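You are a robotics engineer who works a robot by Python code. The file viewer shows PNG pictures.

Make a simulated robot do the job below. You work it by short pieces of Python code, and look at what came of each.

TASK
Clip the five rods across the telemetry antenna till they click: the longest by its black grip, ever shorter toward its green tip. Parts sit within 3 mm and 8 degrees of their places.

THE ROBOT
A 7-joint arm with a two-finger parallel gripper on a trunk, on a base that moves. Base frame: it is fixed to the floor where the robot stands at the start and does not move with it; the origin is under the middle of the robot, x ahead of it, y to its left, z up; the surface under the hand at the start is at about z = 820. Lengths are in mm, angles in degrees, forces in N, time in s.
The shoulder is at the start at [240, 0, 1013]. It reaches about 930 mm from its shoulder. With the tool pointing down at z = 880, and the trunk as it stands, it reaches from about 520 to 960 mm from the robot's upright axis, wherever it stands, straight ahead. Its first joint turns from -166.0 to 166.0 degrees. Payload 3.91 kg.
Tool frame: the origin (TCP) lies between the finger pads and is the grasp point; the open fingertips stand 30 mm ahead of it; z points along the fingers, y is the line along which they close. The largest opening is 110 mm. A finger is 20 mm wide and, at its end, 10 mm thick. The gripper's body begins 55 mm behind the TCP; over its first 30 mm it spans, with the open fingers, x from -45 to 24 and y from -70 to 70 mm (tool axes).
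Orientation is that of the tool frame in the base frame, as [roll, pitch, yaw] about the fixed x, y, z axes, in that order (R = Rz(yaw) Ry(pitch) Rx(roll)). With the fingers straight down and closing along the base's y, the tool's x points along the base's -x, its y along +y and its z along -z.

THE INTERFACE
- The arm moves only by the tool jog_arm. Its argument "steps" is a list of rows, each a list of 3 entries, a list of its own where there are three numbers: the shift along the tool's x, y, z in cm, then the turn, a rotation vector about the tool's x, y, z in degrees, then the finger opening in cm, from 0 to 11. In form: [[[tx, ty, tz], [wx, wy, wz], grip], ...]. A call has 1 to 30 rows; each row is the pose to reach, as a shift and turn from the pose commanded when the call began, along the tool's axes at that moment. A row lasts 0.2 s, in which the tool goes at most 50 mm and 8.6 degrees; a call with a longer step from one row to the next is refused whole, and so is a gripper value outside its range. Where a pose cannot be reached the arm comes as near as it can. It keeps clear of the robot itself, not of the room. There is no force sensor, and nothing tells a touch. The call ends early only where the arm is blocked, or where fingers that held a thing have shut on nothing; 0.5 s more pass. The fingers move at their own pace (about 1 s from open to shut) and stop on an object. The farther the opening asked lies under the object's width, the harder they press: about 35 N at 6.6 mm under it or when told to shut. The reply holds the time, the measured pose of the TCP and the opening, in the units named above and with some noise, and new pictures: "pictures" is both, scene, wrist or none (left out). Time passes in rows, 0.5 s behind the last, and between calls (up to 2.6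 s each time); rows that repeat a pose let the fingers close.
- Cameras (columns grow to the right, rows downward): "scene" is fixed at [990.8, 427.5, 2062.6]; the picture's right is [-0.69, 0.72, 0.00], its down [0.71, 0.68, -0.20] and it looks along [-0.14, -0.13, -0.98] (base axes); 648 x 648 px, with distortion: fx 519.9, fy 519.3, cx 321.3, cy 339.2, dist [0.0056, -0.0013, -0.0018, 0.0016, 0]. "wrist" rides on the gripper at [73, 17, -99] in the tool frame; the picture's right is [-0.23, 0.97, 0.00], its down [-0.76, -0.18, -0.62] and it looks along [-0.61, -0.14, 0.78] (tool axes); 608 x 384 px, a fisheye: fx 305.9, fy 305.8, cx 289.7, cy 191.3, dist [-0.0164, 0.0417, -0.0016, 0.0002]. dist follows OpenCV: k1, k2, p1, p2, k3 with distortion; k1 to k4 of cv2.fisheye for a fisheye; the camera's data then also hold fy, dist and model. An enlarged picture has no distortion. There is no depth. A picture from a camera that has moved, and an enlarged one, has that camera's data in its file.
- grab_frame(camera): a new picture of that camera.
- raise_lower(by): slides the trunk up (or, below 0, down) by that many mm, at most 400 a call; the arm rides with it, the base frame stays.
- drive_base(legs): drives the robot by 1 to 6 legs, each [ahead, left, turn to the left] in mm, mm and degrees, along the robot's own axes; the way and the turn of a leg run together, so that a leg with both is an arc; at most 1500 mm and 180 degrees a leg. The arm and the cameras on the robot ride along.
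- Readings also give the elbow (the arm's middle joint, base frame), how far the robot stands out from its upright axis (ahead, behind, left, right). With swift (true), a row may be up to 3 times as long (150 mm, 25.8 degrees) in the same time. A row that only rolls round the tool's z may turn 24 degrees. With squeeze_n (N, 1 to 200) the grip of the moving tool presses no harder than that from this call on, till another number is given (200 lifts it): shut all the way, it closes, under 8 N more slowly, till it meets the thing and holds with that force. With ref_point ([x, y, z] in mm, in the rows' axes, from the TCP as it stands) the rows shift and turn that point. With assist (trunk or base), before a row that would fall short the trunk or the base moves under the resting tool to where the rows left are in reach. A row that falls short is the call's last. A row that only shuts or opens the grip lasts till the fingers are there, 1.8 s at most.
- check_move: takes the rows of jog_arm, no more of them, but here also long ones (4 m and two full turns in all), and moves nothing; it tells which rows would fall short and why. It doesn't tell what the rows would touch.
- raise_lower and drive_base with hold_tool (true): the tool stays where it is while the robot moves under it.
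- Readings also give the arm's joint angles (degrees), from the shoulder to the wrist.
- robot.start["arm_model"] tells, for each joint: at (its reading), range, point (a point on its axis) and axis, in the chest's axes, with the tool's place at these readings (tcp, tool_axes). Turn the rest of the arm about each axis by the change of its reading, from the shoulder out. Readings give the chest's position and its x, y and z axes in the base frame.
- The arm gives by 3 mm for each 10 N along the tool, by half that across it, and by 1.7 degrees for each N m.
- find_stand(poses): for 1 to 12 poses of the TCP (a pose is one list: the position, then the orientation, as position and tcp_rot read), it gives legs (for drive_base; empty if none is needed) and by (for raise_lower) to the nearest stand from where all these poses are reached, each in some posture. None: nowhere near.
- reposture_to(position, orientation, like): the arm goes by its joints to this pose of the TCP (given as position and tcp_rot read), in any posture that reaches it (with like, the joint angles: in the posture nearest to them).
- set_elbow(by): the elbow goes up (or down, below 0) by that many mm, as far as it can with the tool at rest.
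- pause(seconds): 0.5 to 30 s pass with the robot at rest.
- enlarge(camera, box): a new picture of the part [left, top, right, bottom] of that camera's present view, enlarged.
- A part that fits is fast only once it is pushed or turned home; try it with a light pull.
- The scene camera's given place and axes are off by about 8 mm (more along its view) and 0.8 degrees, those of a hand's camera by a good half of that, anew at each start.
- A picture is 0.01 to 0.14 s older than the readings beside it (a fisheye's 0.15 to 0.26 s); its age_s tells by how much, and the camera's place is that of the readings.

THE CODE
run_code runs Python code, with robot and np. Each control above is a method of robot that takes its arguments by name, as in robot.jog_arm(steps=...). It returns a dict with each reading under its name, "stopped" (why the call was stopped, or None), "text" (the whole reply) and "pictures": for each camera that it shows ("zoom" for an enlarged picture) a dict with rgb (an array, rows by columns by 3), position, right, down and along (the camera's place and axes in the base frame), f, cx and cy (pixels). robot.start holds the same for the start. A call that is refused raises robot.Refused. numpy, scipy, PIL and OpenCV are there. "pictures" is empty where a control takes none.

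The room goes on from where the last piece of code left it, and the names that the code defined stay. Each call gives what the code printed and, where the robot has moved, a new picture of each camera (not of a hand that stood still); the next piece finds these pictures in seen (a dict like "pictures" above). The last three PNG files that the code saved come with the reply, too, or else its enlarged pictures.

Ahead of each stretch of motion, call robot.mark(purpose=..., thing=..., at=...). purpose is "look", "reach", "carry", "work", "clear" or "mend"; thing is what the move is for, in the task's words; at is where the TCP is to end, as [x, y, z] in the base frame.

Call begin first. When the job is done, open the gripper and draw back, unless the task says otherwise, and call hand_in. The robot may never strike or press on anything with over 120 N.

Request:
begin()

```text
The code runs in /workdir/runs/start0.
time_s: 0.0
position: [553.8, 31.7, 1177.1]
tcp_rot: [-179.9, 0.1, -179.9]
finger_gap: 110.1
joint angles: [-71.8, 118.7, 47.7, 106.8, 45.9, 115.2, 123.4]
elbow: [359.1, 281.5, 1206.5]
trunk travel left (down, up): [-528.0, 154.0]
robot x, y, heading: [1.0, 2.0, 0.1]
stands out: [605.0, 340.0, 352.0, 340.0]
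chest position: [140.3, 0.0, 1013.8]
chest axes: [[1.0, 0.0, 0.0], [0.0, 1.0, 0.0], [0.0, 0.0, 1.0]]
at 0 s; pictures: scene, wrist
```

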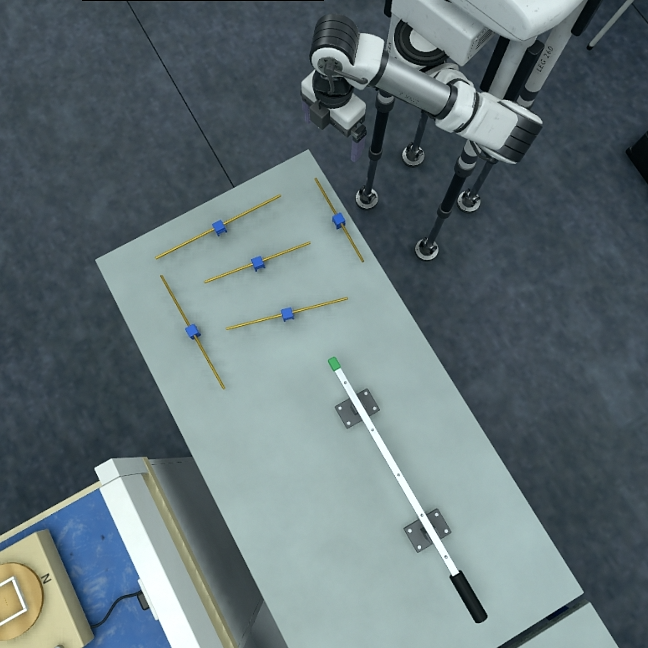

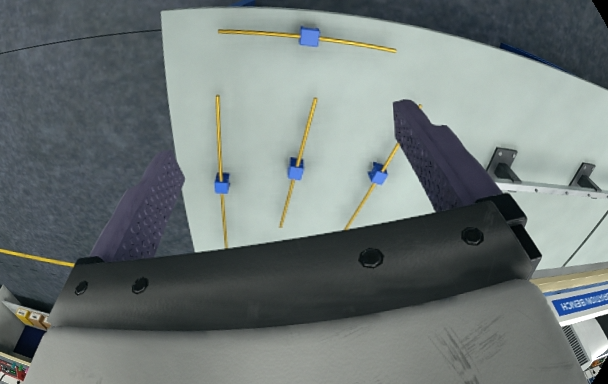

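```python
import json
print({k:v for k,v in robot.start.items() if k not in('pictures',)})
for k,p in robot.start['pictures'].items():
    print(k,{a:b for a,b in p.items() if a!='rgb'})
from PIL import Image
z1=robot.enlarge(camera='scene',box=[140,160,380,400])
z2=robot.enlarge(camera='scene',box=[300,340,440,480])
z3=robot.enlarge(camera='scene',box=[370,470,530,630])
print(z1['text'])
print({a:b for a,b in z1['pictures']['zoom'].items() if a!='rgb'})
```

```text
{'stopped': None, 'text': 'time_s: 0.0\nposition: [553.8, 31.7, 1177.1]\ntcp_rot: [-179.9, 0.1, -179.9]\nfinger_gap: 110.1\njoint angles: [-71.8, 118.7, 47.7, 106.8, 45.9, 115.2, 123.4]\nelbow: [359.1, 281.5, 1206.5]\ntrunk travel left (down, up): [-528.0, 154.0]\nrobot x, y, heading: [1.0, 2.0, 0.1]\nstands out: [605.0, 340.0, 352.0, 340.0]\nchest position: [140.3, 0.0, 1013.8]\nchest axes: [[1.0, 0.0, 0.0], [0.0, 1.0, 0.0], [0.0, 0.0, 1.0]]', 'time_s': 0.0, 'position': [553.8, 31.7, 1177.1], 'tcp_rot': [-179.9, 0.1, -179.9], 'finger_gap': 110.1, 'joint angles': [-71.8, 118.7, 47.7, 106.8, 45.9, 115.2, 123.4], 'elbow': [359.1, 281.5, 1206.5], 'trunk travel left (down, up)': [-528.0, 154.0], 'robot x, y, heading': [1.0, 2.0, 0.1], 'stands out': [605.0, 340.0, 352.0, 340.0], 'chest position': [140.3, 0.0, 1013.8], 'chest axes': [[1.0, 0.0, 0.0], [0.0, 1.0, 0.0], [0.0, 0.0, 1.0]], 'arm_model': {'at': [-71.8, 118.68, 47.73, 106.76, 45.94, 115.16, 123.4], 'range': [[-164.0, 164.0], [-66.0, 124.0], [-147.0, 147.0], [2.0, 147.0], [-164.0, 164.0], [-115.0, 115.0], [-172.0, 172.0]], 'point': [[100.0, 0.0, 100.0], [100.0, 0.0, 0.0], [129.6, 90.0, 51.8], [219.9, 281.1, 193.6], [292.6, 216.7, 264.9], [414.4, 31.8, 369.4], [414.5, 31.8, 299.4]], 'axis': [[0.0, 0.0, -1.0], [0.95, -0.3124, 0.0], [0.2741, 0.8334, 0.4799],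 [0.7499, 0.1273, -0.6492], [0.4975, -0.7553, 0.4266], [0.8348, 0.5505, 0.001], [0.0017, -0.0007, -1.0]], 'slides': [False, False, False, False, False, False, False], 'tcp': [414.7, 31.7, 164.4], 'tool_axes': [[-1.0, -0.0001, -0.0017], [-0.0001, 1.0, -0.0007], [0.0017, -0.0007, -1.0]]}}
scene {'position': array([ 990.8,  427.5, 2062.6]), 'right': array([-0.6914,  0.7225,  0.    ]), 'down': array([ 0.7086,  0.6781, -0.195 ]), 'along': array([-0.1409, -0.1348, -0.9808]), 'f': 519.9, 'cx': 321.3, 'cy': 339.2, 'fy': 519.3, 'dist': array([ 0.0056, -0.0013, -0.0018,  0.0016,  0.    ]), 'model': 'radial', 'age_s': 0.026}
wrist {'position': array([ 481.7,   48.3, 1274.9]), 'right': array([ 2.266e-01,  9.740e-01, -4.000e-04]), 'down': array([ 0.7598, -0.1765,  0.6258]), 'along': array([ 0.6094, -0.1421, -0.78  ]), 'f': 305.9, 'cx': 289.7, 'cy': 191.3, 'fy': 305.8, 'dist': array([-0.0164,  0.0417, -0.0016,  0.0002]), 'model': 'fisheye', 'age_s': 0.24}
2.70 times; it has an f, cx and cy of its own
{'position': array([ 990.8,  427.5, 2062.6]), 'right': array([-0.6914,  0.7225,  0.    ]), 'down': array([ 0.7086,  0.6781, -0.195 ]), 'along': array([-0.1409, -0.1348, -0.9808]), 'f': 1402.4, 'cx': 489.6, 'cy': 483.1, 'age_s': 0.026}
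at 0 s; pictures: 002_zoom.png, 003_zoom.png, 004_zoom.png
```

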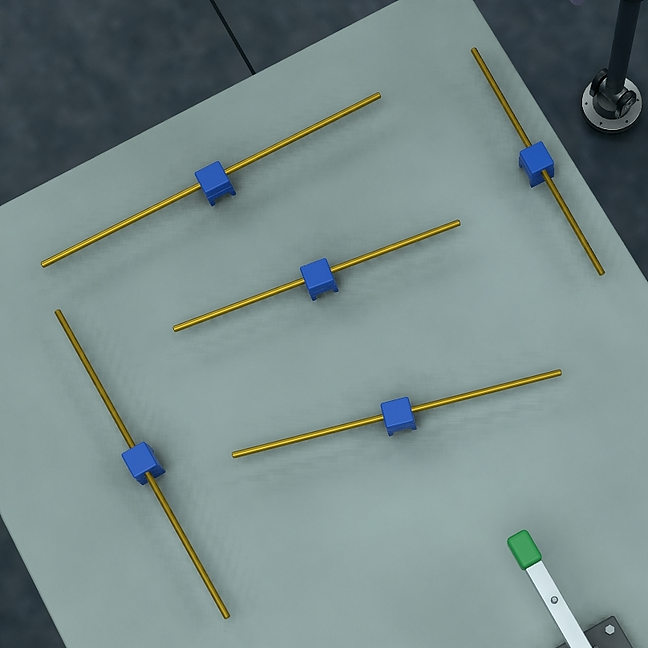

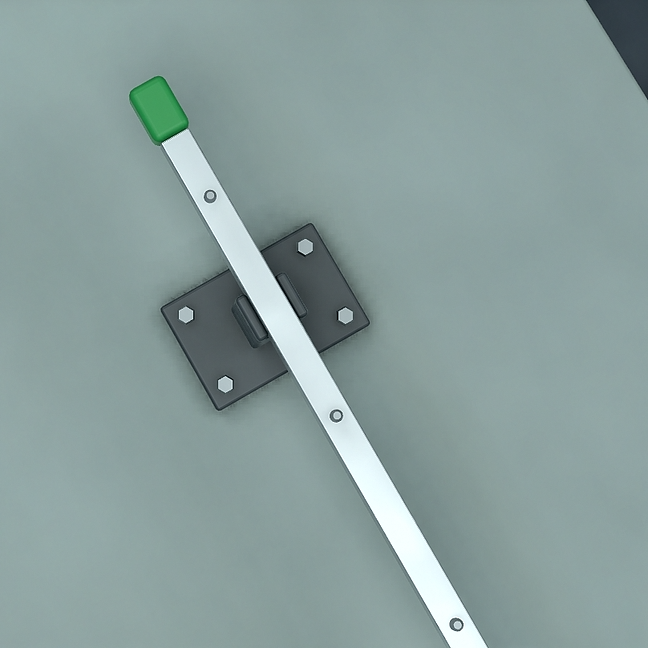

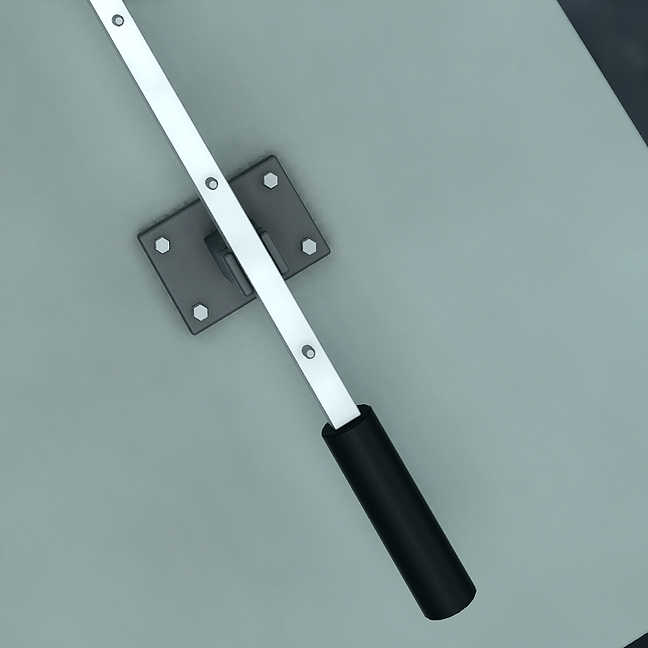

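```python
def zoom(cam,c,h,name=None):
    z=robot.enlarge(camera=cam,box=[c[0]-h,c[1]-h,c[0]+h,c[1]+h])['pictures']['zoom']
    return z
def tile(ps,name,cols=3,size=None):
    ims=[Image.fromarray(p['rgb'] if isinstance(p,dict) else p) for p in ps]
    if size: ims=[i.resize((size,int(size*i.height/i.width)),Image.LANCZOS) for i in ims]
    w=max(i.width for i in ims);h=max(i.height for i in ims)
    rows=(len(ims)+cols-1)//cols
    o=Image.new('RGB',(w*cols,h*rows))
    for k,i in enumerate(ims): o.paste(i,((k%cols)*w,(k//cols)*h))
    o.save(name)
cl=[(219,228),(258,263),(288,314),(193,331),(339,220)]
zs=[zoom('scene',c,20) for c in cl]
tile(zs+[zoom('scene',(345,380),20)],'a.png',3,480)
zw=[zoom('wrist',c,30) for c in [(310,37),(222,183),(296,168),(378,174),(505,175),(575,185)]]
tile(zw,'b.png',3,480)
print(zw[0]['rgb'].shape,{a:b for a,b in zw[0].items() if a!='rgb'})
```

```text
(608, 608, 3) {'position': array([ 481.7,   48.3, 1274.9]), 'right': array([ 2.266e-01,  9.740e-01, -4.000e-04]), 'down': array([ 0.7598, -0.1765,  0.6258]), 'along': array([ 0.6094, -0.1421, -0.78  ]), 'f': 2268.1, 'cx': 129.5, 'cy': 1581.6, 'age_s': 0.24}
at 0 s; pictures: a.png, b.png
```

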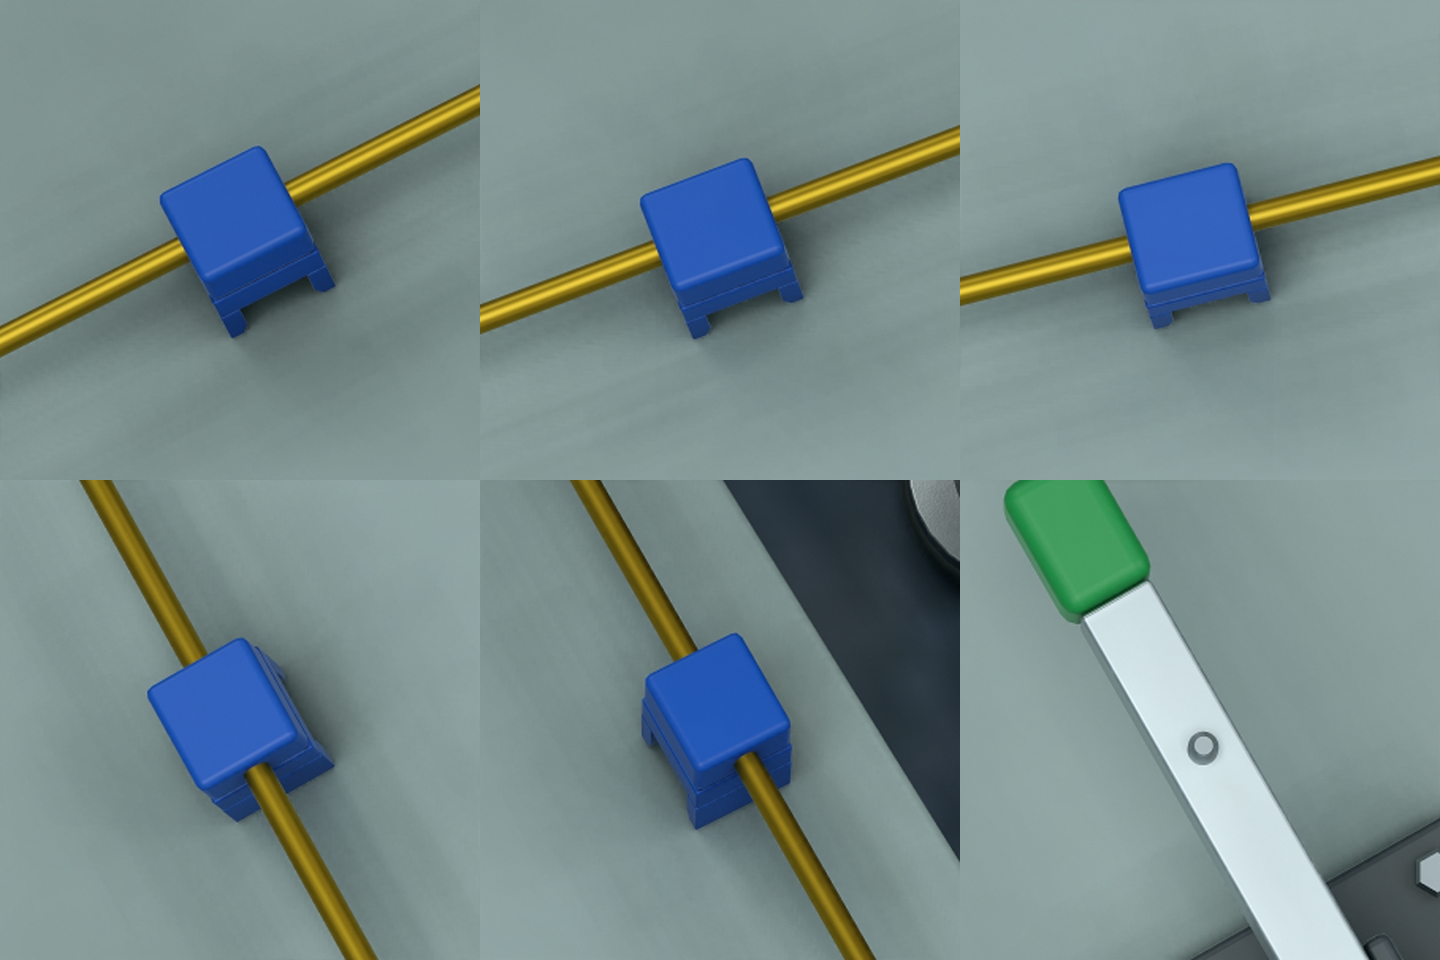

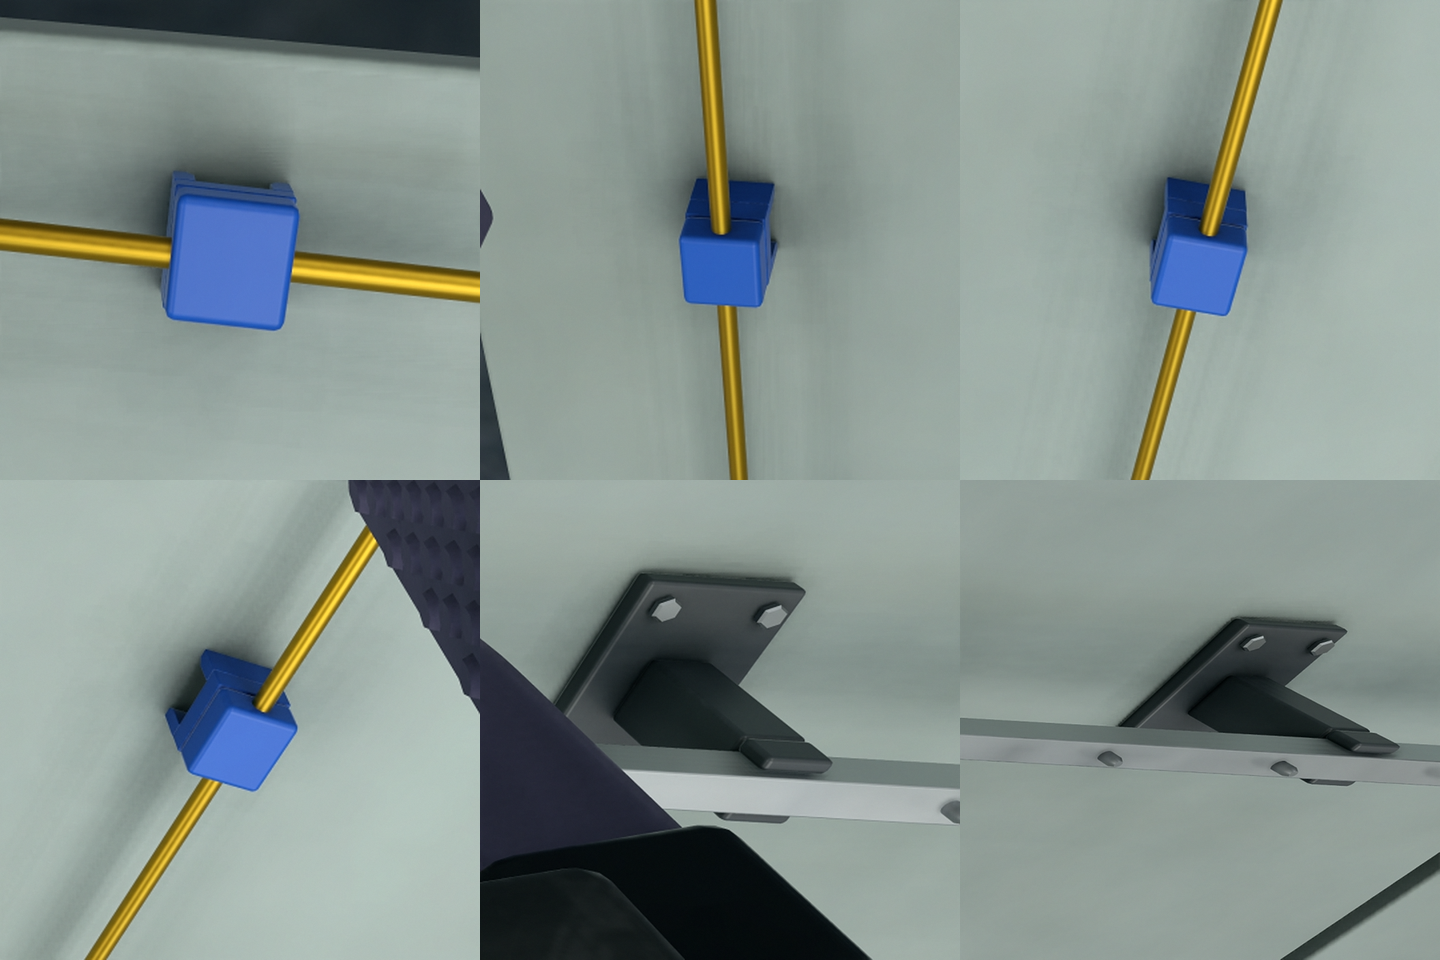

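```python
import cv2
from scipy.spatial.transform import Rotation as Rot
from scipy import ndimage as ndi
from scipy.optimize import least_squares
np.set_printoptions(precision=2,suppress=True,linewidth=160)
def camR(p):
    M=np.array([p['right'],p['down'],p['along']],float).T
    u,s,vt=np.linalg.svd(M); return u@vt
def norm_xy(p,uv):
    uv=np.asarray(uv,float).reshape(-1,1,2)
    K=np.array([[p['f'],0,p['cx']],[0,p.get('fy',p['f']),p['cy']],[0,0,1]])
    m=p.get('model')
    if m=='fisheye': n=cv2.fisheye.undistortPoints(uv,K,np.array(p['dist'],float))
    elif m=='radial': n=cv2.undistortPoints(uv,K,np.array(p['dist'],float))
    else: n=cv2.undistortPoints(uv,K,None)
    return n.reshape(-1,2)
def ray(p,uv):
    n=norm_xy(p,uv)[0]; d=camR(p)@np.array([n[0],n[1],1]); return np.array(p['position'],float),d/np.linalg.norm(d)
def onz(p,uv,z):
    o,d=ray(p,uv); return o+d*(z-o[2])/d[2]
def tri(rs):
    A=np.zeros((3,3));b=np.zeros(3)
    for o,d in rs:
        P=np.eye(3)-np.outer(d,d);A+=P;b+=P@o
    x=np.linalg.solve(A,b)
    return x,[float(np.linalg.norm(np.cross(x-o,d))) for o,d in rs]
def proj(p,X):
    Xc=(np.atleast_2d(X)-p['position'])@camR(p)
    K=np.array([[p['f'],0,p['cx']],[0,p.get('fy',p['f']),p['cy']],[0,0,1]])
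    m=p.get('model')
    if m=='fisheye': uv,_=cv2.fisheye.projectPoints(Xc.reshape(-1,1,3),np.zeros(3),np.zeros(3),K,np.array(p['dist'],float))
    else: uv,_=cv2.projectPoints(Xc.reshape(-1,1,3),np.zeros(3),np.zeros(3),K,np.array(p['dist'],float) if m else None)
    return uv.reshape(-1,2)
S0=robot.start['pictures']['scene'];W0=robot.start['pictures']['wrist']
Z1=z1['pictures']['zoom'];Z2=z2['pictures']['zoom'];Z3=z3['pictures']['zoom']
rods_s={'A':[(41,265),(381,95),(213,179)],'B':[(173,329),(460,222),(317,274)],'C':[(232,455),(562,372),(397,412)],'D':[(57,310),(228,618),(140,460)],'E':[(474,48),(603,275),(536,158)]}
rods_w={'A':[None,(217.5,95),(222,186)],'B':[(281,227.5),(316,97),(295.5,172)],'C':[None,(420,104),(378,177)],'E':[(218,31.5),(396.5,50.5),(309,39.5)]}
for k,v in rods_s.items():
    a,b,c=[onz(Z1,u,z) for u,z in zip(v,(850,850,860))]
    print(k,a,b,c,'len',np.linalg.norm(a-b),'ang',np.degrees(np.arctan2(*(b-a)[1::-1])))
    if k in rods_w:
        for u,w in zip(v,rods_w[k]):
            if w: print('   ',tri([ray(Z1,u),ray(W0,w)]))
st=[(Z2,(210,196)),(Z2,(336.5,415.5)),(Z2,(457.5,625)),(Z3,(212.5,184)),(Z3,(310.5,353))]
for p,u in st: print(onz(p,u,920),onz(p,u,940))
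for (p,u),w in zip(st[2:4],[(1116-960,760-480),(1291-960,770-480)]):
    print(tri([ray(p,u),ray(zw[5],np.array(w)*608/480)]))
# bolts
for (p,u),(q,w) in [((Z2,(305,247)),(zw[4],(667-480,610-480))),((Z2,(346,315)),(zw[4],(772-480,616-480))),((Z3,(271,180)),(zw[5],(1255-960,643-480))),((Z3,(309,247)),(zw[5],(1323-960,648-480)))]:
    print('bolt',tri([ray(p,u),ray(q,np.array(w)*608/480)]))
for u in [(310,150),(96,260),(583,594)]: print('table',onz(S0,u,820))
```

```text
A [ 952.61 -173.88  850.  ] [619.95 -67.6  850.  ] [ 788.1  -116.26  860.  ] len 349.2231842763699 ang 162.28185500609237
    (array([614.17, -87.11, 830.62]), [10.819760511992385, 10.819760511992335])
    (array([ 782.87, -139.98,  833.43]), [10.670400110039031, 10.670400110039035])
B [911.58 -43.23 850.  ] [659.27  72.75 850.  ] [786.78  17.03 860.  ] len 277.69689892629697 ang 155.31258827579202
    (array([911.31, -60.77, 833.02]), [10.263110151882318, 10.263110151882287])
    (array([655.39,  56.84, 824.32]), [8.84642541896978, 8.846425418969835])
    (array([783.66,  -2.91, 831.46]), [9.908133074293689, 9.908133074293701])
C [955.93  78.57 850.  ] [698.47 237.53 850.  ] [828.33 158.85 860.  ] len 302.5785103316295 ang 148.3067108100384
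    (array([697.21, 226.33, 823.22]), [8.724228356128137, 8.724228356128139])
    (array([828.11, 142.79, 829.88]), [9.972619306980857, 9.972619306980748])
D [ 971.68 -131.92  850.  ] [1059.02  179.59  850.  ] [1015.14   26.36  860.  ] len 323.5243921026347 ang 74.33670544545701
E [525.61 -37.93 850.  ] [606.14 202.   850.  ] [569.15  82.88 860.  ] len 253.07759746727444 ang 71.44660279245277
    (array([518.67, -56.68, 828.01]), [9.989705981888305, 9.989705981888354])
    (array([601.76, 191.08, 821.14]), [7.31049069386947, 7.3104906938693])
    (array([561.84,  64.92, 826.66]), [9.44604900930739, 9.446049009307414])
[860.4  375.84 920.  ] [862.68 376.74 940.  ]
[894.6  489.35 920.  ] [896.29 488.27 940.  ]
[926.06 594.13 920.  ] [927.19 591.21 940.  ]
[953.49 684.45 920.  ] [954.14 679.95 940.  ]
[980.67 775.61 920.  ] [980.85 769.52 940.  ]
(array([929.32, 593.85, 886.53]), [7.216192753353536, 7.216192753353539])
(array([957.72, 686.85, 886.84]), [7.221310243257993, 7.22131024325796])
bolt (array([838.95, 418.74, 813.86]), [8.152646717545423, 8.15264671754549])
bolt (array([850.37, 457.82, 814.13]), [8.347341961552212, 8.347341961552228])
bolt (array([931.73, 724.92, 814.99]), [8.309917575099792, 8.309917575099915])
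bolt (array([944.16, 764.22, 815.18]), [8.336440890741814, 8.33644089074176])
table [ 467.44 -114.71  820.  ]
table [1057.55 -292.59  820.  ]
table [ 829.13 1073.99  820.  ]
at 0 s; pictures: none, as the robot has not moved
```

```python
poses=[[785,-135,870,180,0,162.3],[784,0,870,180,0,155.3],[828,145,870,180,0,148.3],[1015,10,870,180,0,-105.7],[562,68,870,180,0,-108.6],
[860,365,920,180,0,163.2],[928,590,920,180,0,163.2],[985,778,920,180,0,163.2],[985,778,1020,180,0,163.2],[1015,10,1000,180,0,-105.7],[562,68,1000,180,0,-108.6]]
r=robot.find_stand(poses=poses);print(r['text'])
g1=zoom('scene',(335,115),55);g2=zoom('scene',(450,135),135)
tile([g1,g2],'a.png',2)
f1=zoom('wrist',(140,205),70);f2=zoom('wrist',(445,155),70)
tile([f1,f2],'b.png',2)
for u in [(367,198),(413,155),(469,201),(427,249)]: print(onz(S0,u,10))
print(onz(S0,(628,152),0),onz(S0,(590,46),0))
```

```text
legs: [[375.0, 450.0, 0.0], [0.0, 0.0, -15.0]]
by: 0.0
[ 119.86 -137.64   10.  ]
[-163.56 -129.84   10.  ]
[-167.97  184.31   10.  ]
[115.29 198.28  10.  ]
[-819.14  531.6     0.  ] [-1120.28    86.31     0.  ]
at 0 s; pictures: scene, wrist, a.png, b.png
```

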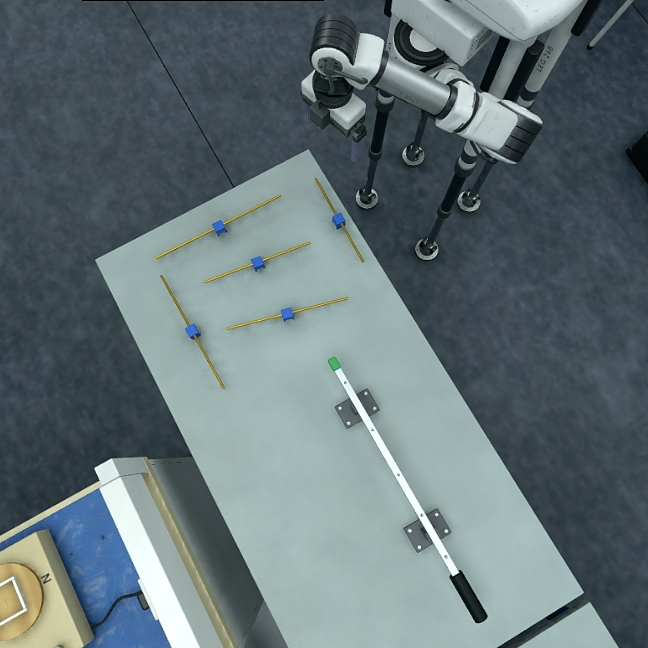

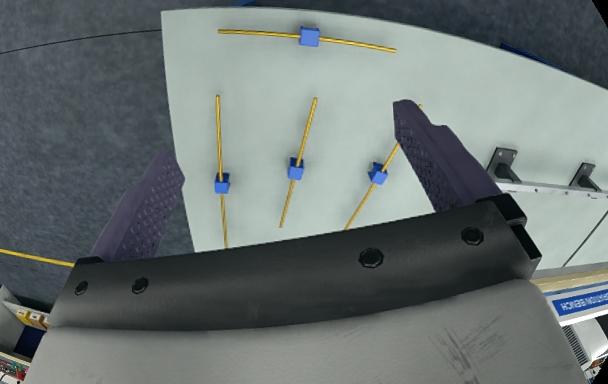

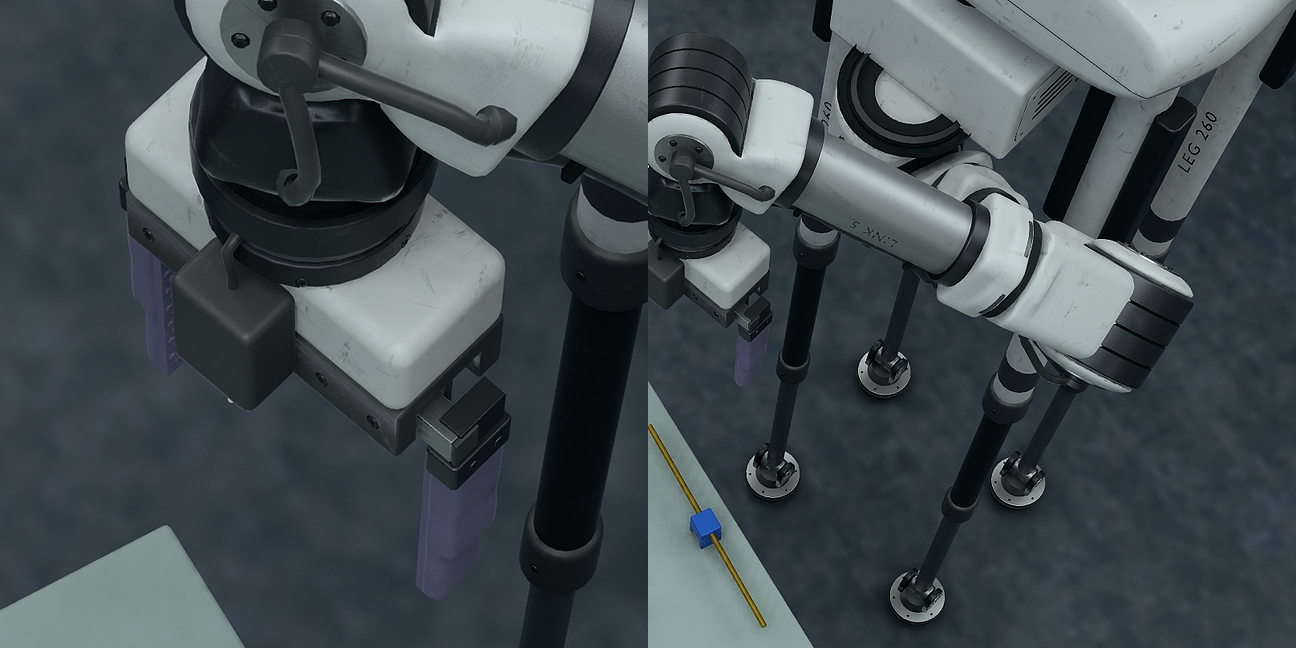

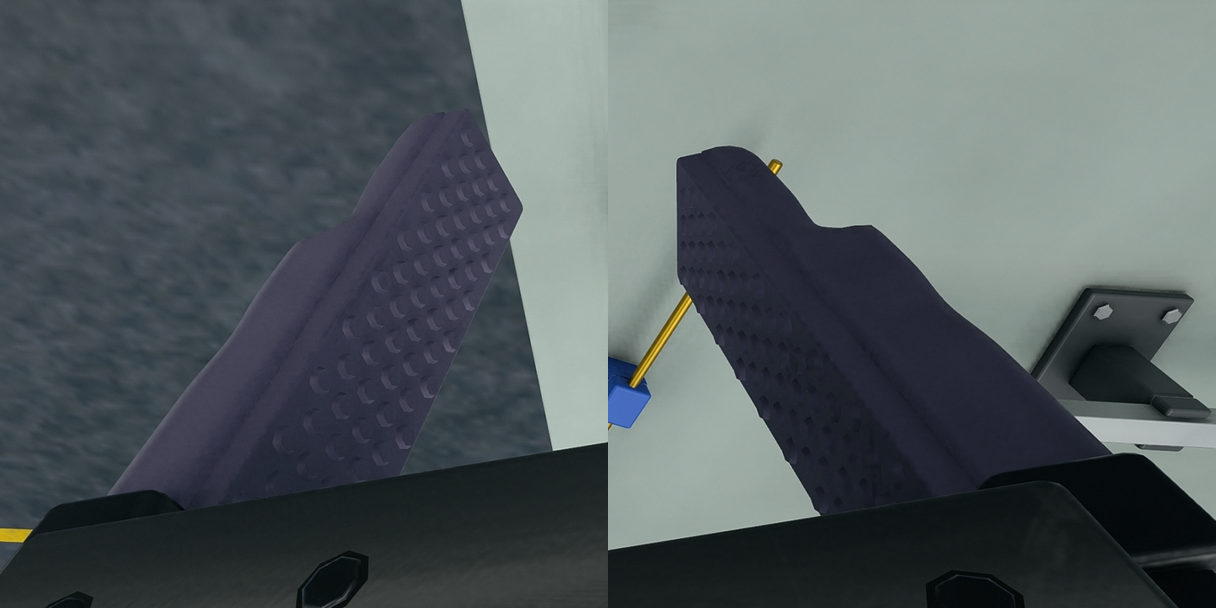

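```python
def Rtool(r): return Rot.from_euler('xyz',r['tcp_rot'],degrees=True).as_matrix()
last=robot.start
Rt=Rtool(last);pt=np.array(last['position'])
print('cam in tool',Rt.T@(W0['position']-pt)); print(np.round(Rt.T@camR(W0),4).tolist())
for f,ys in((f1,-55),(f2,55)):
    print(proj(f,np.array([pt+Rt@np.array([x,ys,30]) for x in(10,-10)])),f['f'])
print(proj(g1,np.array([pt+Rt@np.array([x,y,30]) for y in (-55,55) for x in(10,-10)])))
for u in [(161,11),(300,12),(607,92)]: print(onz(W0,u,815))
def clipbox(cam,c,h):
    W,H=(648,648) if cam=='scene' else (608,384)
    x=int(round(min(max(c[0],h),W-h)));y=int(round(min(max(c[1],h),H-h)))
    return robot.enlarge(camera=cam,box=[x-h,y-h,x+h,y+h])['pictures']['zoom']
def yellowness(im):
    im=im.astype(float); return (im[...,0]-im[...,2])/(im[...,0]+im[...,2]+30)
def rod_end(z,uv0,uv_in):
    # uv0: guess of the end; uv_in: a point further in along the rod
    y=ndi.gaussian_filter(yellowness(z['rgb']),1.0); m=y>0.22
    lab,n=ndi.label(m)
    if n==0: return None
    sz=ndi.sum(m,lab,range(1,n+1)); best=None
    for k in np.where(sz>300)[0]:
        P=np.argwhere(lab==k+1)[:,::-1].astype(float); dd=np.linalg.norm(P-uv0,axis=1).min()
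        if best is None or dd<best[0]: best=(dd,P)
    if best is None: return None
    P=best[1]; d=np.array(uv0)-uv_in; d/=np.linalg.norm(d); c=P.mean(0)
    for it in range(3):
        nrm=np.array([-d[1],d[0]]); s=(P-c)@d; t=(P-c)@nrm; w=np.percentile(t,99)-np.percentile(t,1)
        sel=(s<s.max()-0.8*w)&(s>s.min()+1.2*w)
        if sel.sum()<200: return None
        a,b=np.polyfit(s[sel],t[sel],1); c=c+nrm*b; d=d+nrm*a; d/=np.linalg.norm(d)
    nrm=np.array([-d[1],d[0]]); s=(P-c)@d; t=(P-c)@nrm
    return c+d*(s[abs(t)<2].max()+0.3)
def mark_im(z,pts,col=(255,0,0),r=3):
    im=(z['rgb'] if isinstance(z,dict) else z).copy()
    for p in np.atleast_2d(pts):
        if np.all(np.isfinite(p)) and np.abs(p).max()<1e4: cv2.circle(im,(int(round(p[0])),int(round(p[1]))),r,col,-1)
    return im
OBS=[]  # (view, feature, normalized xy)
VIEWS={'S':dict(cam='scene',p=np.array(S0['position']),R=camR(S0)),'W0':dict(cam='wrist',p=np.array(W0['position']),R=camR(W0))}
ims=[]
for k,v in rods_s.items():
    E=[onz(Z1,u,850) for u in v[:2]]
    for i in(0,1):
        z=clipbox('scene',proj(S0,E[i])[0],20)
        uv=proj(z,np.array([E[i],E[i]+(E[1-i]-E[i])*0.1]))
        e=rod_end(z,uv[0],uv[1]); OBS.append(('S',k+str(i),norm_xy(z,e)[0])); ims.append(mark_im(z,e))
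tile(ims,'a.png',5,300)
ims=[]
for name,u,u2 in [('A1',(217.5,95),(219,120)),('B0',(281,227.5),(286,205)),('B1',(316,97),(310,120)),('E0',(218,31.5),(240,32)),('E1',(396.5,50.5),(370,46))]:
    z=clipbox('wrist',u,20)
    uv=proj(z,np.array([onz(W0,u,840),onz(W0,u2,840)]))
    e=rod_end(z,uv[0],uv[1]); OBS.append(('W0',name,norm_xy(z,e)[0])); ims.append(mark_im(z,e))
tile(ims,'b.png',5,300)
zb=[zoom('scene',(357,408),30),zoom('scene',(428,530),30)]
zs2=[zoom('scene',c,12) for c in [(345,382),(373,430),(399,475),(422,515),(446,557)]]
tile(zb+zs2,'c.png',4,400)
```

```text
cam in tool [ 71.9   16.55 -97.95]
[[-0.2283, -0.7606, -0.6078], [0.9736, -0.1789, -0.1418], [-0.0009, -0.6241, 0.7813]]
[[502.21 117.57]
 [557.37 219.24]] 964.5
[[ 93.35 170.87]
 [ 92.28 291.21]] 920.7
[[193.52 310.56]
 [151.82 349.55]
 [435.27 518.13]
 [393.65 558.28]]
[ 462.35 -144.12  815.  ]
[525.02  53.11 815.  ]
[726.47 705.58 815.  ]
at 0 s; pictures: a.png, b.png, c.png
```

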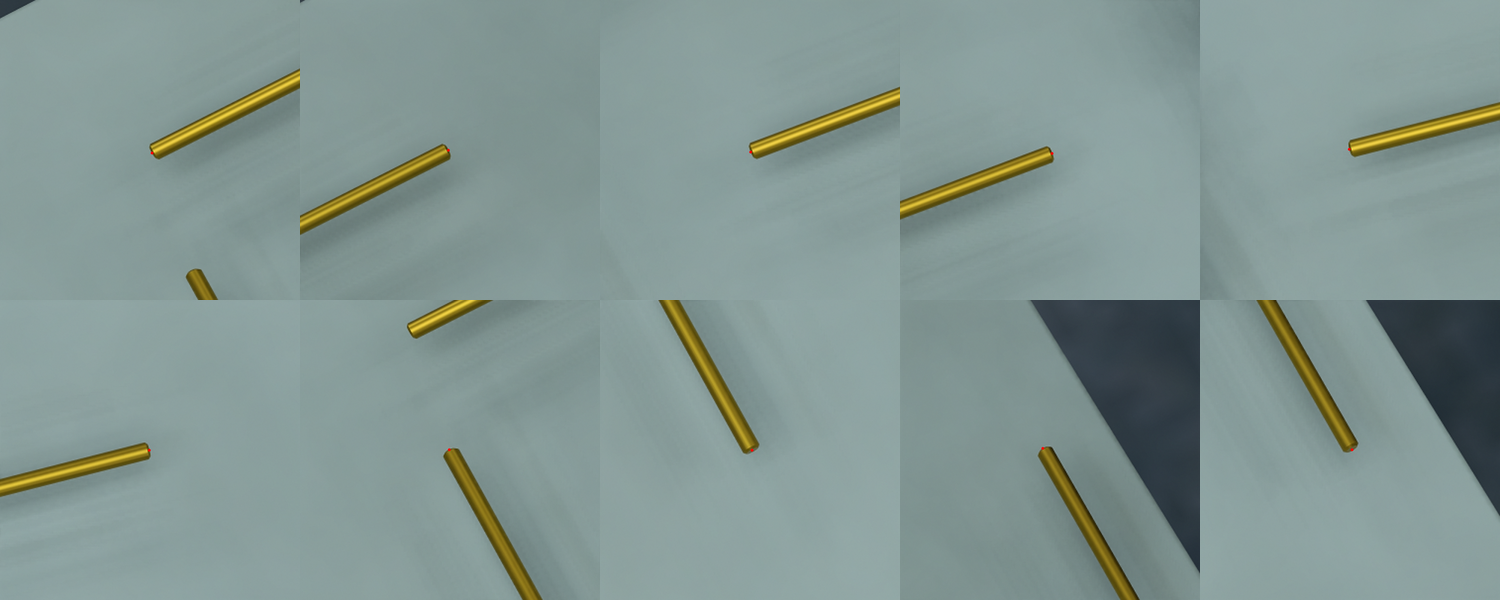

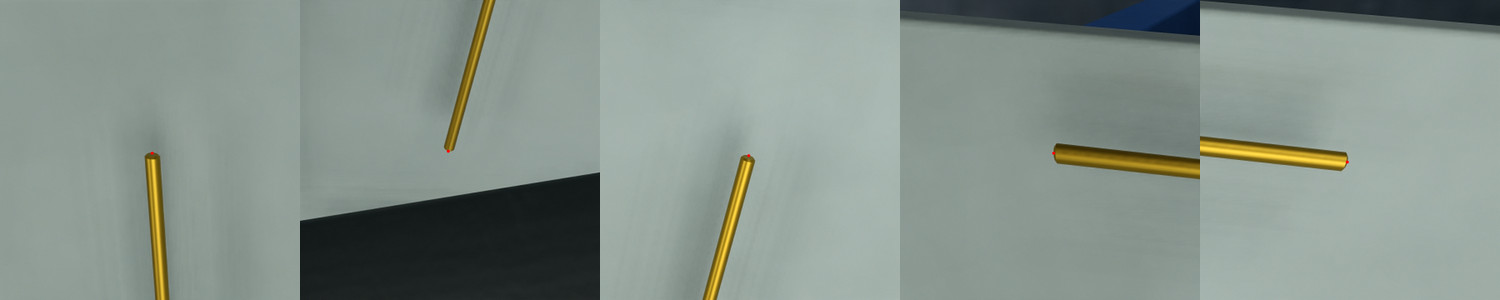

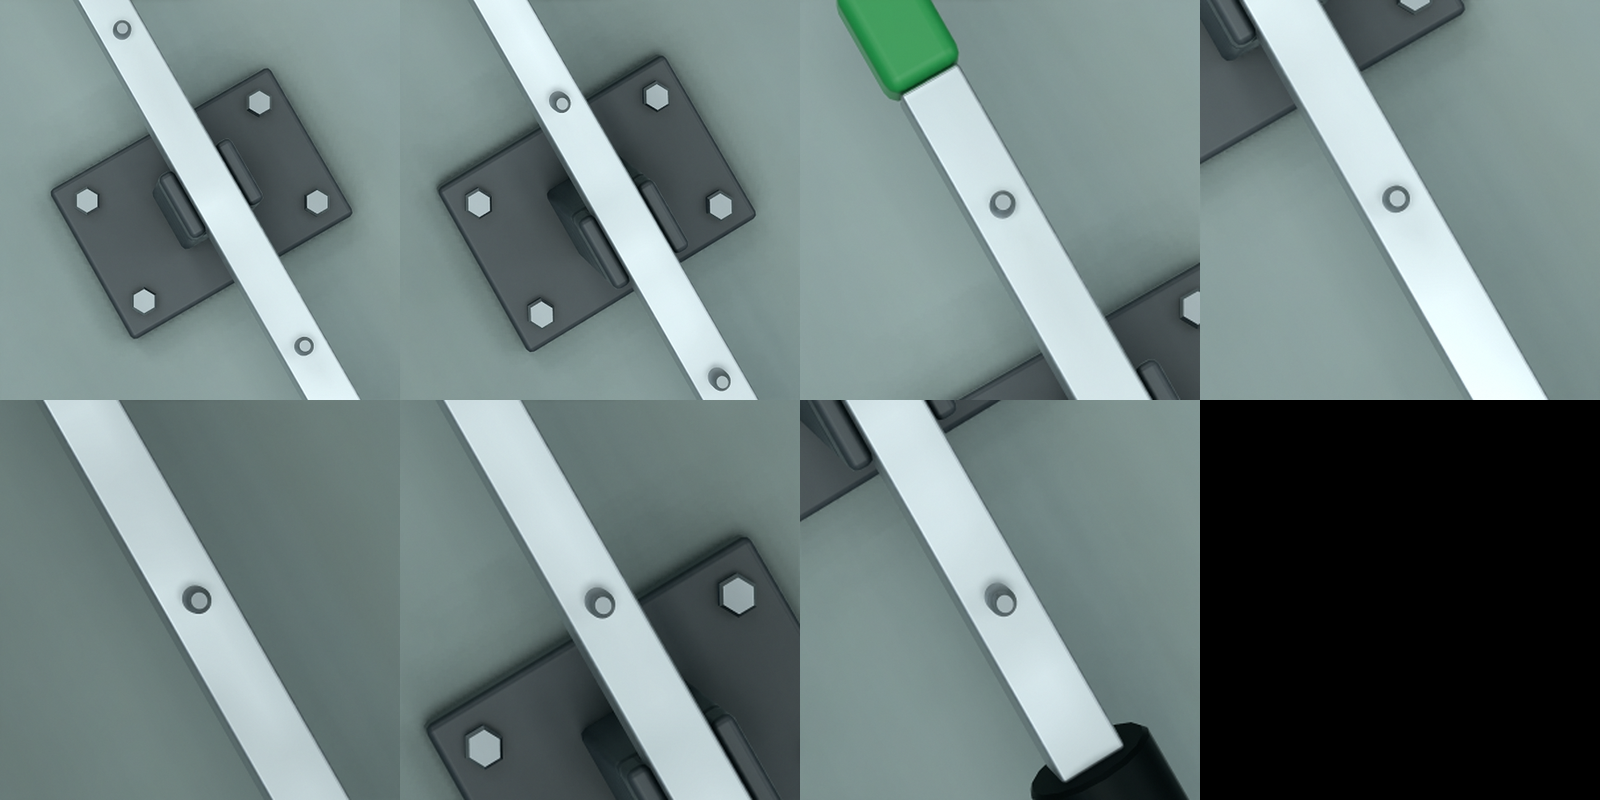

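```python
def blob(z,seed,tol=14,R=45):
    g=ndi.gaussian_filter(z['rgb'].astype(float).mean(2),1.0)
    x,y=int(round(seed[0])),int(round(seed[1])); v=np.median(g[y-2:y+3,x-2:x+3])
    yy,xx=np.mgrid[:g.shape[0],:g.shape[1]]
    m=(abs(g-v)<tol)&((xx-x)**2+(yy-y)**2<R*R); m=ndi.binary_opening(m,iterations=2)
    lab,n=ndi.label(m)
    if lab[y,x]==0: return None,0
    P=np.argwhere(lab==lab[y,x])[:,::-1]; return P.mean(0),len(P)
ims=[]
for z,pre,pts in[(zb[0],'p',[(259,102),(317,202),(87,200),(144,300)]),(zb[1],'q',[(257,96),(321,205),(79,203),(142,314)])]:
    es=[]
    for i,u in enumerate(pts):
        e,n=blob(z,np.array(u)*648/400,35); OBS.append(('S',pre+str(i),norm_xy(z,e)[0])); es.append(e);print(n,end=' ')
    ims.append(mark_im(z,es))
for i,(z,u) in enumerate(zip(zs2,[(203,202),(197,198),(199,200),(203,205),(206,203)])):
    e,n=blob(z,np.array(u)*648/400,30); OBS.append(('S','s%d'%(i+1),norm_xy(z,e)[0])); ims.append(mark_im(z,e));print(n,end=' ')
zw2=[clipbox('wrist',c,14) for c in [(507,153),(586,166),(532,187),(563,190),(587,191)]]
tile(ims,'a.png',4,300); tile(zw2,'b.png',3,456)
for i in range(3):
    r=robot.grab_frame(camera='wrist'); print(r['text'],r['pictures']['wrist']['position'])
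```

```text
909 910 902 930 1033 1060 1044 1069 467 480 527 538 569 taken [ 481.7   48.3 1274.9]
taken [ 481.7   48.3 1274.9]
taken [ 481.7   48.3 1274.9]
at 0 s; pictures: a.png, b.png
```

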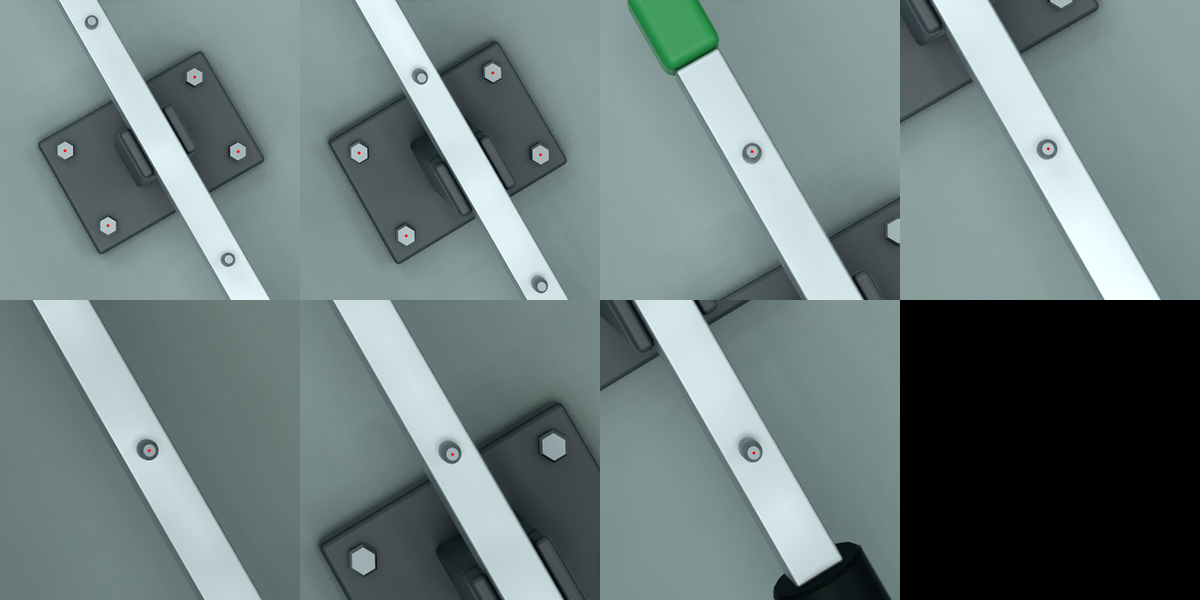

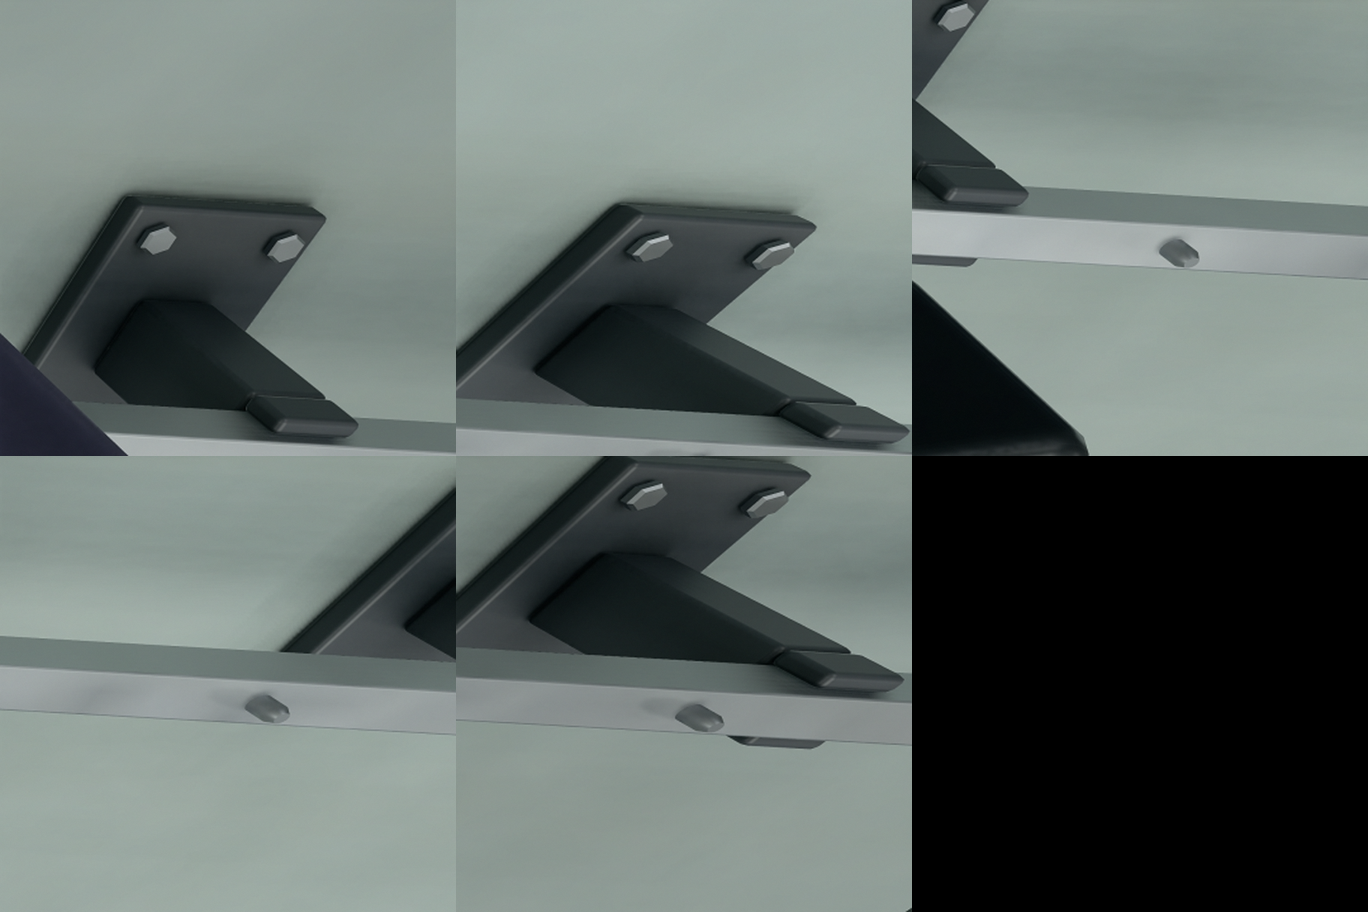

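```python
k=608/456
for z,name,u in[(zw2[0],'p0',(160,240)),(zw2[0],'p1',(287,249)),(zw2[1],'q0',(197,249)),(zw2[1],'q1',(319,256)),(zw2[2],'s2',(277,259)),(zw2[3],'s3',(281,259)),(zw2[4],'s4',(258,267))]:
    OBS.append(('W0',name,norm_xy(z,np.array(u)*k)[0]))
AM=robot.start['arm_model']
def fk(q):
    R=np.eye(3);t=np.zeros(3);pts=[]
    for a,p,q0,qi in zip(AM['axis'],AM['point'],AM['at'],q):
        a=np.array(a)/np.linalg.norm(a);p=np.array(p);pts.append(R@p+t)
        Ri=Rot.from_rotvec(a*np.radians(qi-q0)).as_matrix(); t=t+R@(p-Ri@p); R=R@Ri
    return R@np.array(AM['tcp'])+t,R@np.array(AM['tool_axes']).T,pts
def Rdown(yaw): return Rot.from_euler('xyz',[180,0,yaw],degrees=True).as_matrix()
def Rz(a): return Rot.from_euler('z',a,degrees=True).as_matrix()
lo,hi=np.array(AM['range']).T
def ik(P,yaw,base,q0):
    Rb=Rz(base[2]);c=np.array([base[0],base[1],1013.8])+Rb@[140,0,0]
    p=Rb.T@(np.array(P)-c);R=Rb.T@Rdown(yaw)
    def f(q):
        a,b,_=fk(q); return np.r_[a-p,200*Rot.from_matrix(b.T@R).as_rotvec(),0.003*(q-q0),0.5*((q-(lo+hi)/2)/((hi-lo)/2))**6]
    s=least_squares(f,np.clip(q0,lo+1,hi-1),bounds=(lo,hi)); return s.x,np.linalg.norm(s.fun[:6]),Rb@fk(s.x)[2][3]+c
base=(270,480,-17);q=np.array(AM['at'])
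for P,y in[([785,-140,860],162),([785,-140,1000],162),([985,778,1020],163),([985,778,920],163),([1015,5,1000],254),([1015,5,860],254),([828,143,860],148),([860,365,920],163),([562,65,1000],251),([562,65,860],251)]:
    q,e,el=ik(P,y,base,q);print(P,q.round(0),round(e,2),el.round(0))
```

```text
[785, -140, 860] [ 9. 98. 93. 73. 81. 89. 99.] 0.0 [ 804.  221. 1064.]
[785, -140, 1000] [ 12. 109.  88.  64.  73. 100. 103.] 0.0 [ 779.  215. 1134.]
[985, 778, 1020] [-92.  98.  68.  81.  90. 109. 172.] 76.43 [ 625.  744. 1076.]
[985, 778, 920] [-95.  98.  83.  87.  90.  95. 172.] 68.96 [ 606.  751. 1067.]
[1015, 5, 1000] [ -5. 109.  92.  50.  74. 100.  43.] 0.0 [ 825.  304. 1130.]
[1015, 5, 860] [-9. 99. 97. 61. 79. 89. 38.] 0.0 [ 847.  326. 1067.]
[828, 143, 860] [-38.  99.  87. 119.  81.  88. 114.] 0.0 [ 844.  504. 1073.]
[860, 365, 920] [-76. 103.  77. 128.  72.  92. 127.] 0.0 [ 708.  692. 1100.]
[562, 65, 1000] [ -6. 110.  67. 124.  61.  96. -32.] 0.0 [ 820.  312. 1149.]
[562, 65, 860] [ -4. 100.  85. 133.  80.  87. -36.] 0.0 [ 838.  299. 1078.]
at 0 s; pictures: none, as the robot has not moved
```

```python
base=(254,468,-17);q=np.array(AM['at']);q[6]=-60
for P,y in[([785,-140,860],342),([785,-140,1000],342),([985,778,1020],343),([985,778,920],343),([1015,5,1000],254),([1015,5,860],254),([828,143,860],328),([860,365,920],343),([562,65,1000],251),([562,65,860],251)]:
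    q,e,el=ik(P,y,base,q);print(P,q.round(0),round(e,2),el.round(0))
    assert e<1
th=np.radians(-17);V=np.array([[np.sin(th),-(1-np.cos(th))],[1-np.cos(th),np.sin(th)]])/th
al=np.linalg.solve(V,[254,468]);print(al)
robot.mark(purpose='reach',thing='longest rod (stand from which rods and antenna are in reach)',at=[793,336,1177])
last=robot.drive_base(legs=[[float(al[0]),float(al[1]),-17]])
print(last['text'])
```

```text
[785, -140, 860] [  7.  98.  93.  74.  81.  89. -79.] 0.0 [ 795.  222. 1065.]
[785, -140, 1000] [ 10. 109.  88.  65.  73. 100. -75.] 0.0 [ 771.  214. 1134.]
[985, 778, 1020] [-85. 111.  89.  58.  73. 102.  25.] 0.0 [ 643.  697. 1141.]
[985, 778, 920] [-88. 104.  93.  67.  76.  93.  21.] 0.0 [ 629.  718. 1098.]
[1015, 5, 1000] [ -5. 109.  94.  47.  73. 100.  46.] 0.0 [ 810.  293. 1130.]
[1015, 5, 860] [-10.  99.  97.  58.  78.  89.  41.] 0.0 [ 832.  317. 1067.]
[828, 143, 860] [-40. 101.  88. 118.  80.  86. -63.] 0.0 [ 823.  504. 1081.]
[860, 365, 920] [-77. 103.  78. 125.  73.  92. -50.] 0.0 [ 688.  683. 1102.]
[562, 65, 1000] [ -9. 108.  66. 126.  61.  97. -31.] 0.0 [ 813.  318. 1141.]
[562, 65, 860] [ -8. 100.  85. 134.  79.  87. -34.] 0.0 [ 829.  309. 1077.]
[182.7  502.24]
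time_s: 4.5
position: [794.7, 322.6, 1176.9]
tcp_rot: [-180.0, 0.1, 161.4]
finger_gap: 110.1
joint angles: [-71.8, 118.7, 47.7, 106.8, 45.9, 115.2, 123.4]
elbow: [688.0, 623.2, 1205.9]
trunk travel left (down, up): [-528.0, 154.0]
robot x, y, heading: [257.7, 473.7, -18.7]
stands out: [605.0, 340.0, 352.0, 340.0]
chest position: [390.6, 426.2, 1013.7]
chest axes: [[0.9479, -0.3185, 0.0003], [0.3185, 0.9479, 0.0003], [-0.0003, -0.0002, 1.0]]
at 4 s; pictures: scene, wrist
```

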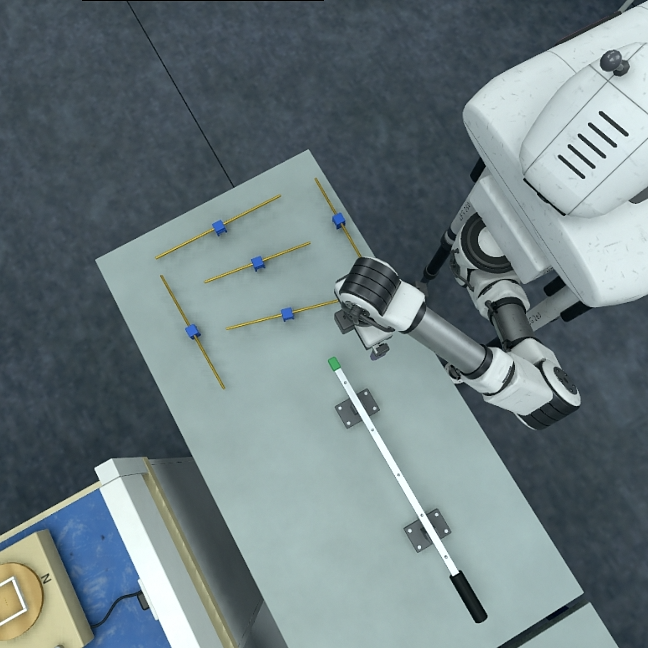

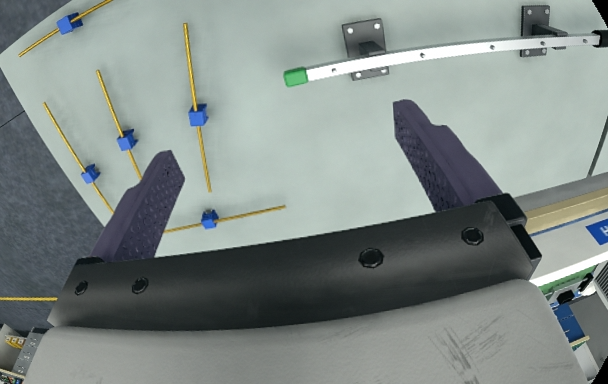

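```python
W1=robot.grab_frame(camera='wrist')['pictures']['wrist']
print(W1['position'],seen['wrist']['position'])
Rt=Rtool(last);pt=np.array(last['position'])
print('cam in tool',Rt.T@(W1['position']-pt)); print(np.round(Rt.T@camR(W1),4).tolist())
VIEWS['W1']=dict(cam='wrist',p=np.array(W1['position']),R=camR(W1))
ims=[]
for name,u,u2 in [('A1',(44,102),(55,122)),('B1',(98,70),(105,90)),('C1',(185,23),(187,50)),('C0',(209,191),(206,170)),('D1',(285,207),(260,210)),('E0',(20,55),(35,44))]:
    z=clipbox('wrist',u,16)
    uv=proj(z,np.array([onz(W1,u,840),onz(W1,u2,840)]))
    e=rod_end(z,uv[0],uv[1]); OBS.append(('W1',name,norm_xy(z,e)[0])); ims.append(mark_im(z,e))
tile(ims,'a.png',6,250)
zw3=[clipbox('wrist',c,h) for c,h in [((334,69),14),((422,56),14),((492,47),14),((535,43),14),((569,40),14),((366,48),34),((535,30),30)]]
tile(zw3,'b.png',4,400)
zc1={n:clipbox('wrist',c,18) for n,c in [('A',(90,173)),('B',(127,139)),('C',(198,115)),('D',(209,218)),('E',(69,23))]}
tile(list(zc1.values()),'c.png',3,500)
```

```text
[ 730.9  362.8 1276.4] [ 730.9  362.8 1276.4]
cam in tool [ 73.12  17.75 -99.63]
[[-0.2262, -0.7618, -0.607], [0.9741, -0.1748, -0.1435], [0.0032, -0.6237, 0.7816]]
at 4 s; pictures: a.png, b.png, c.png
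```

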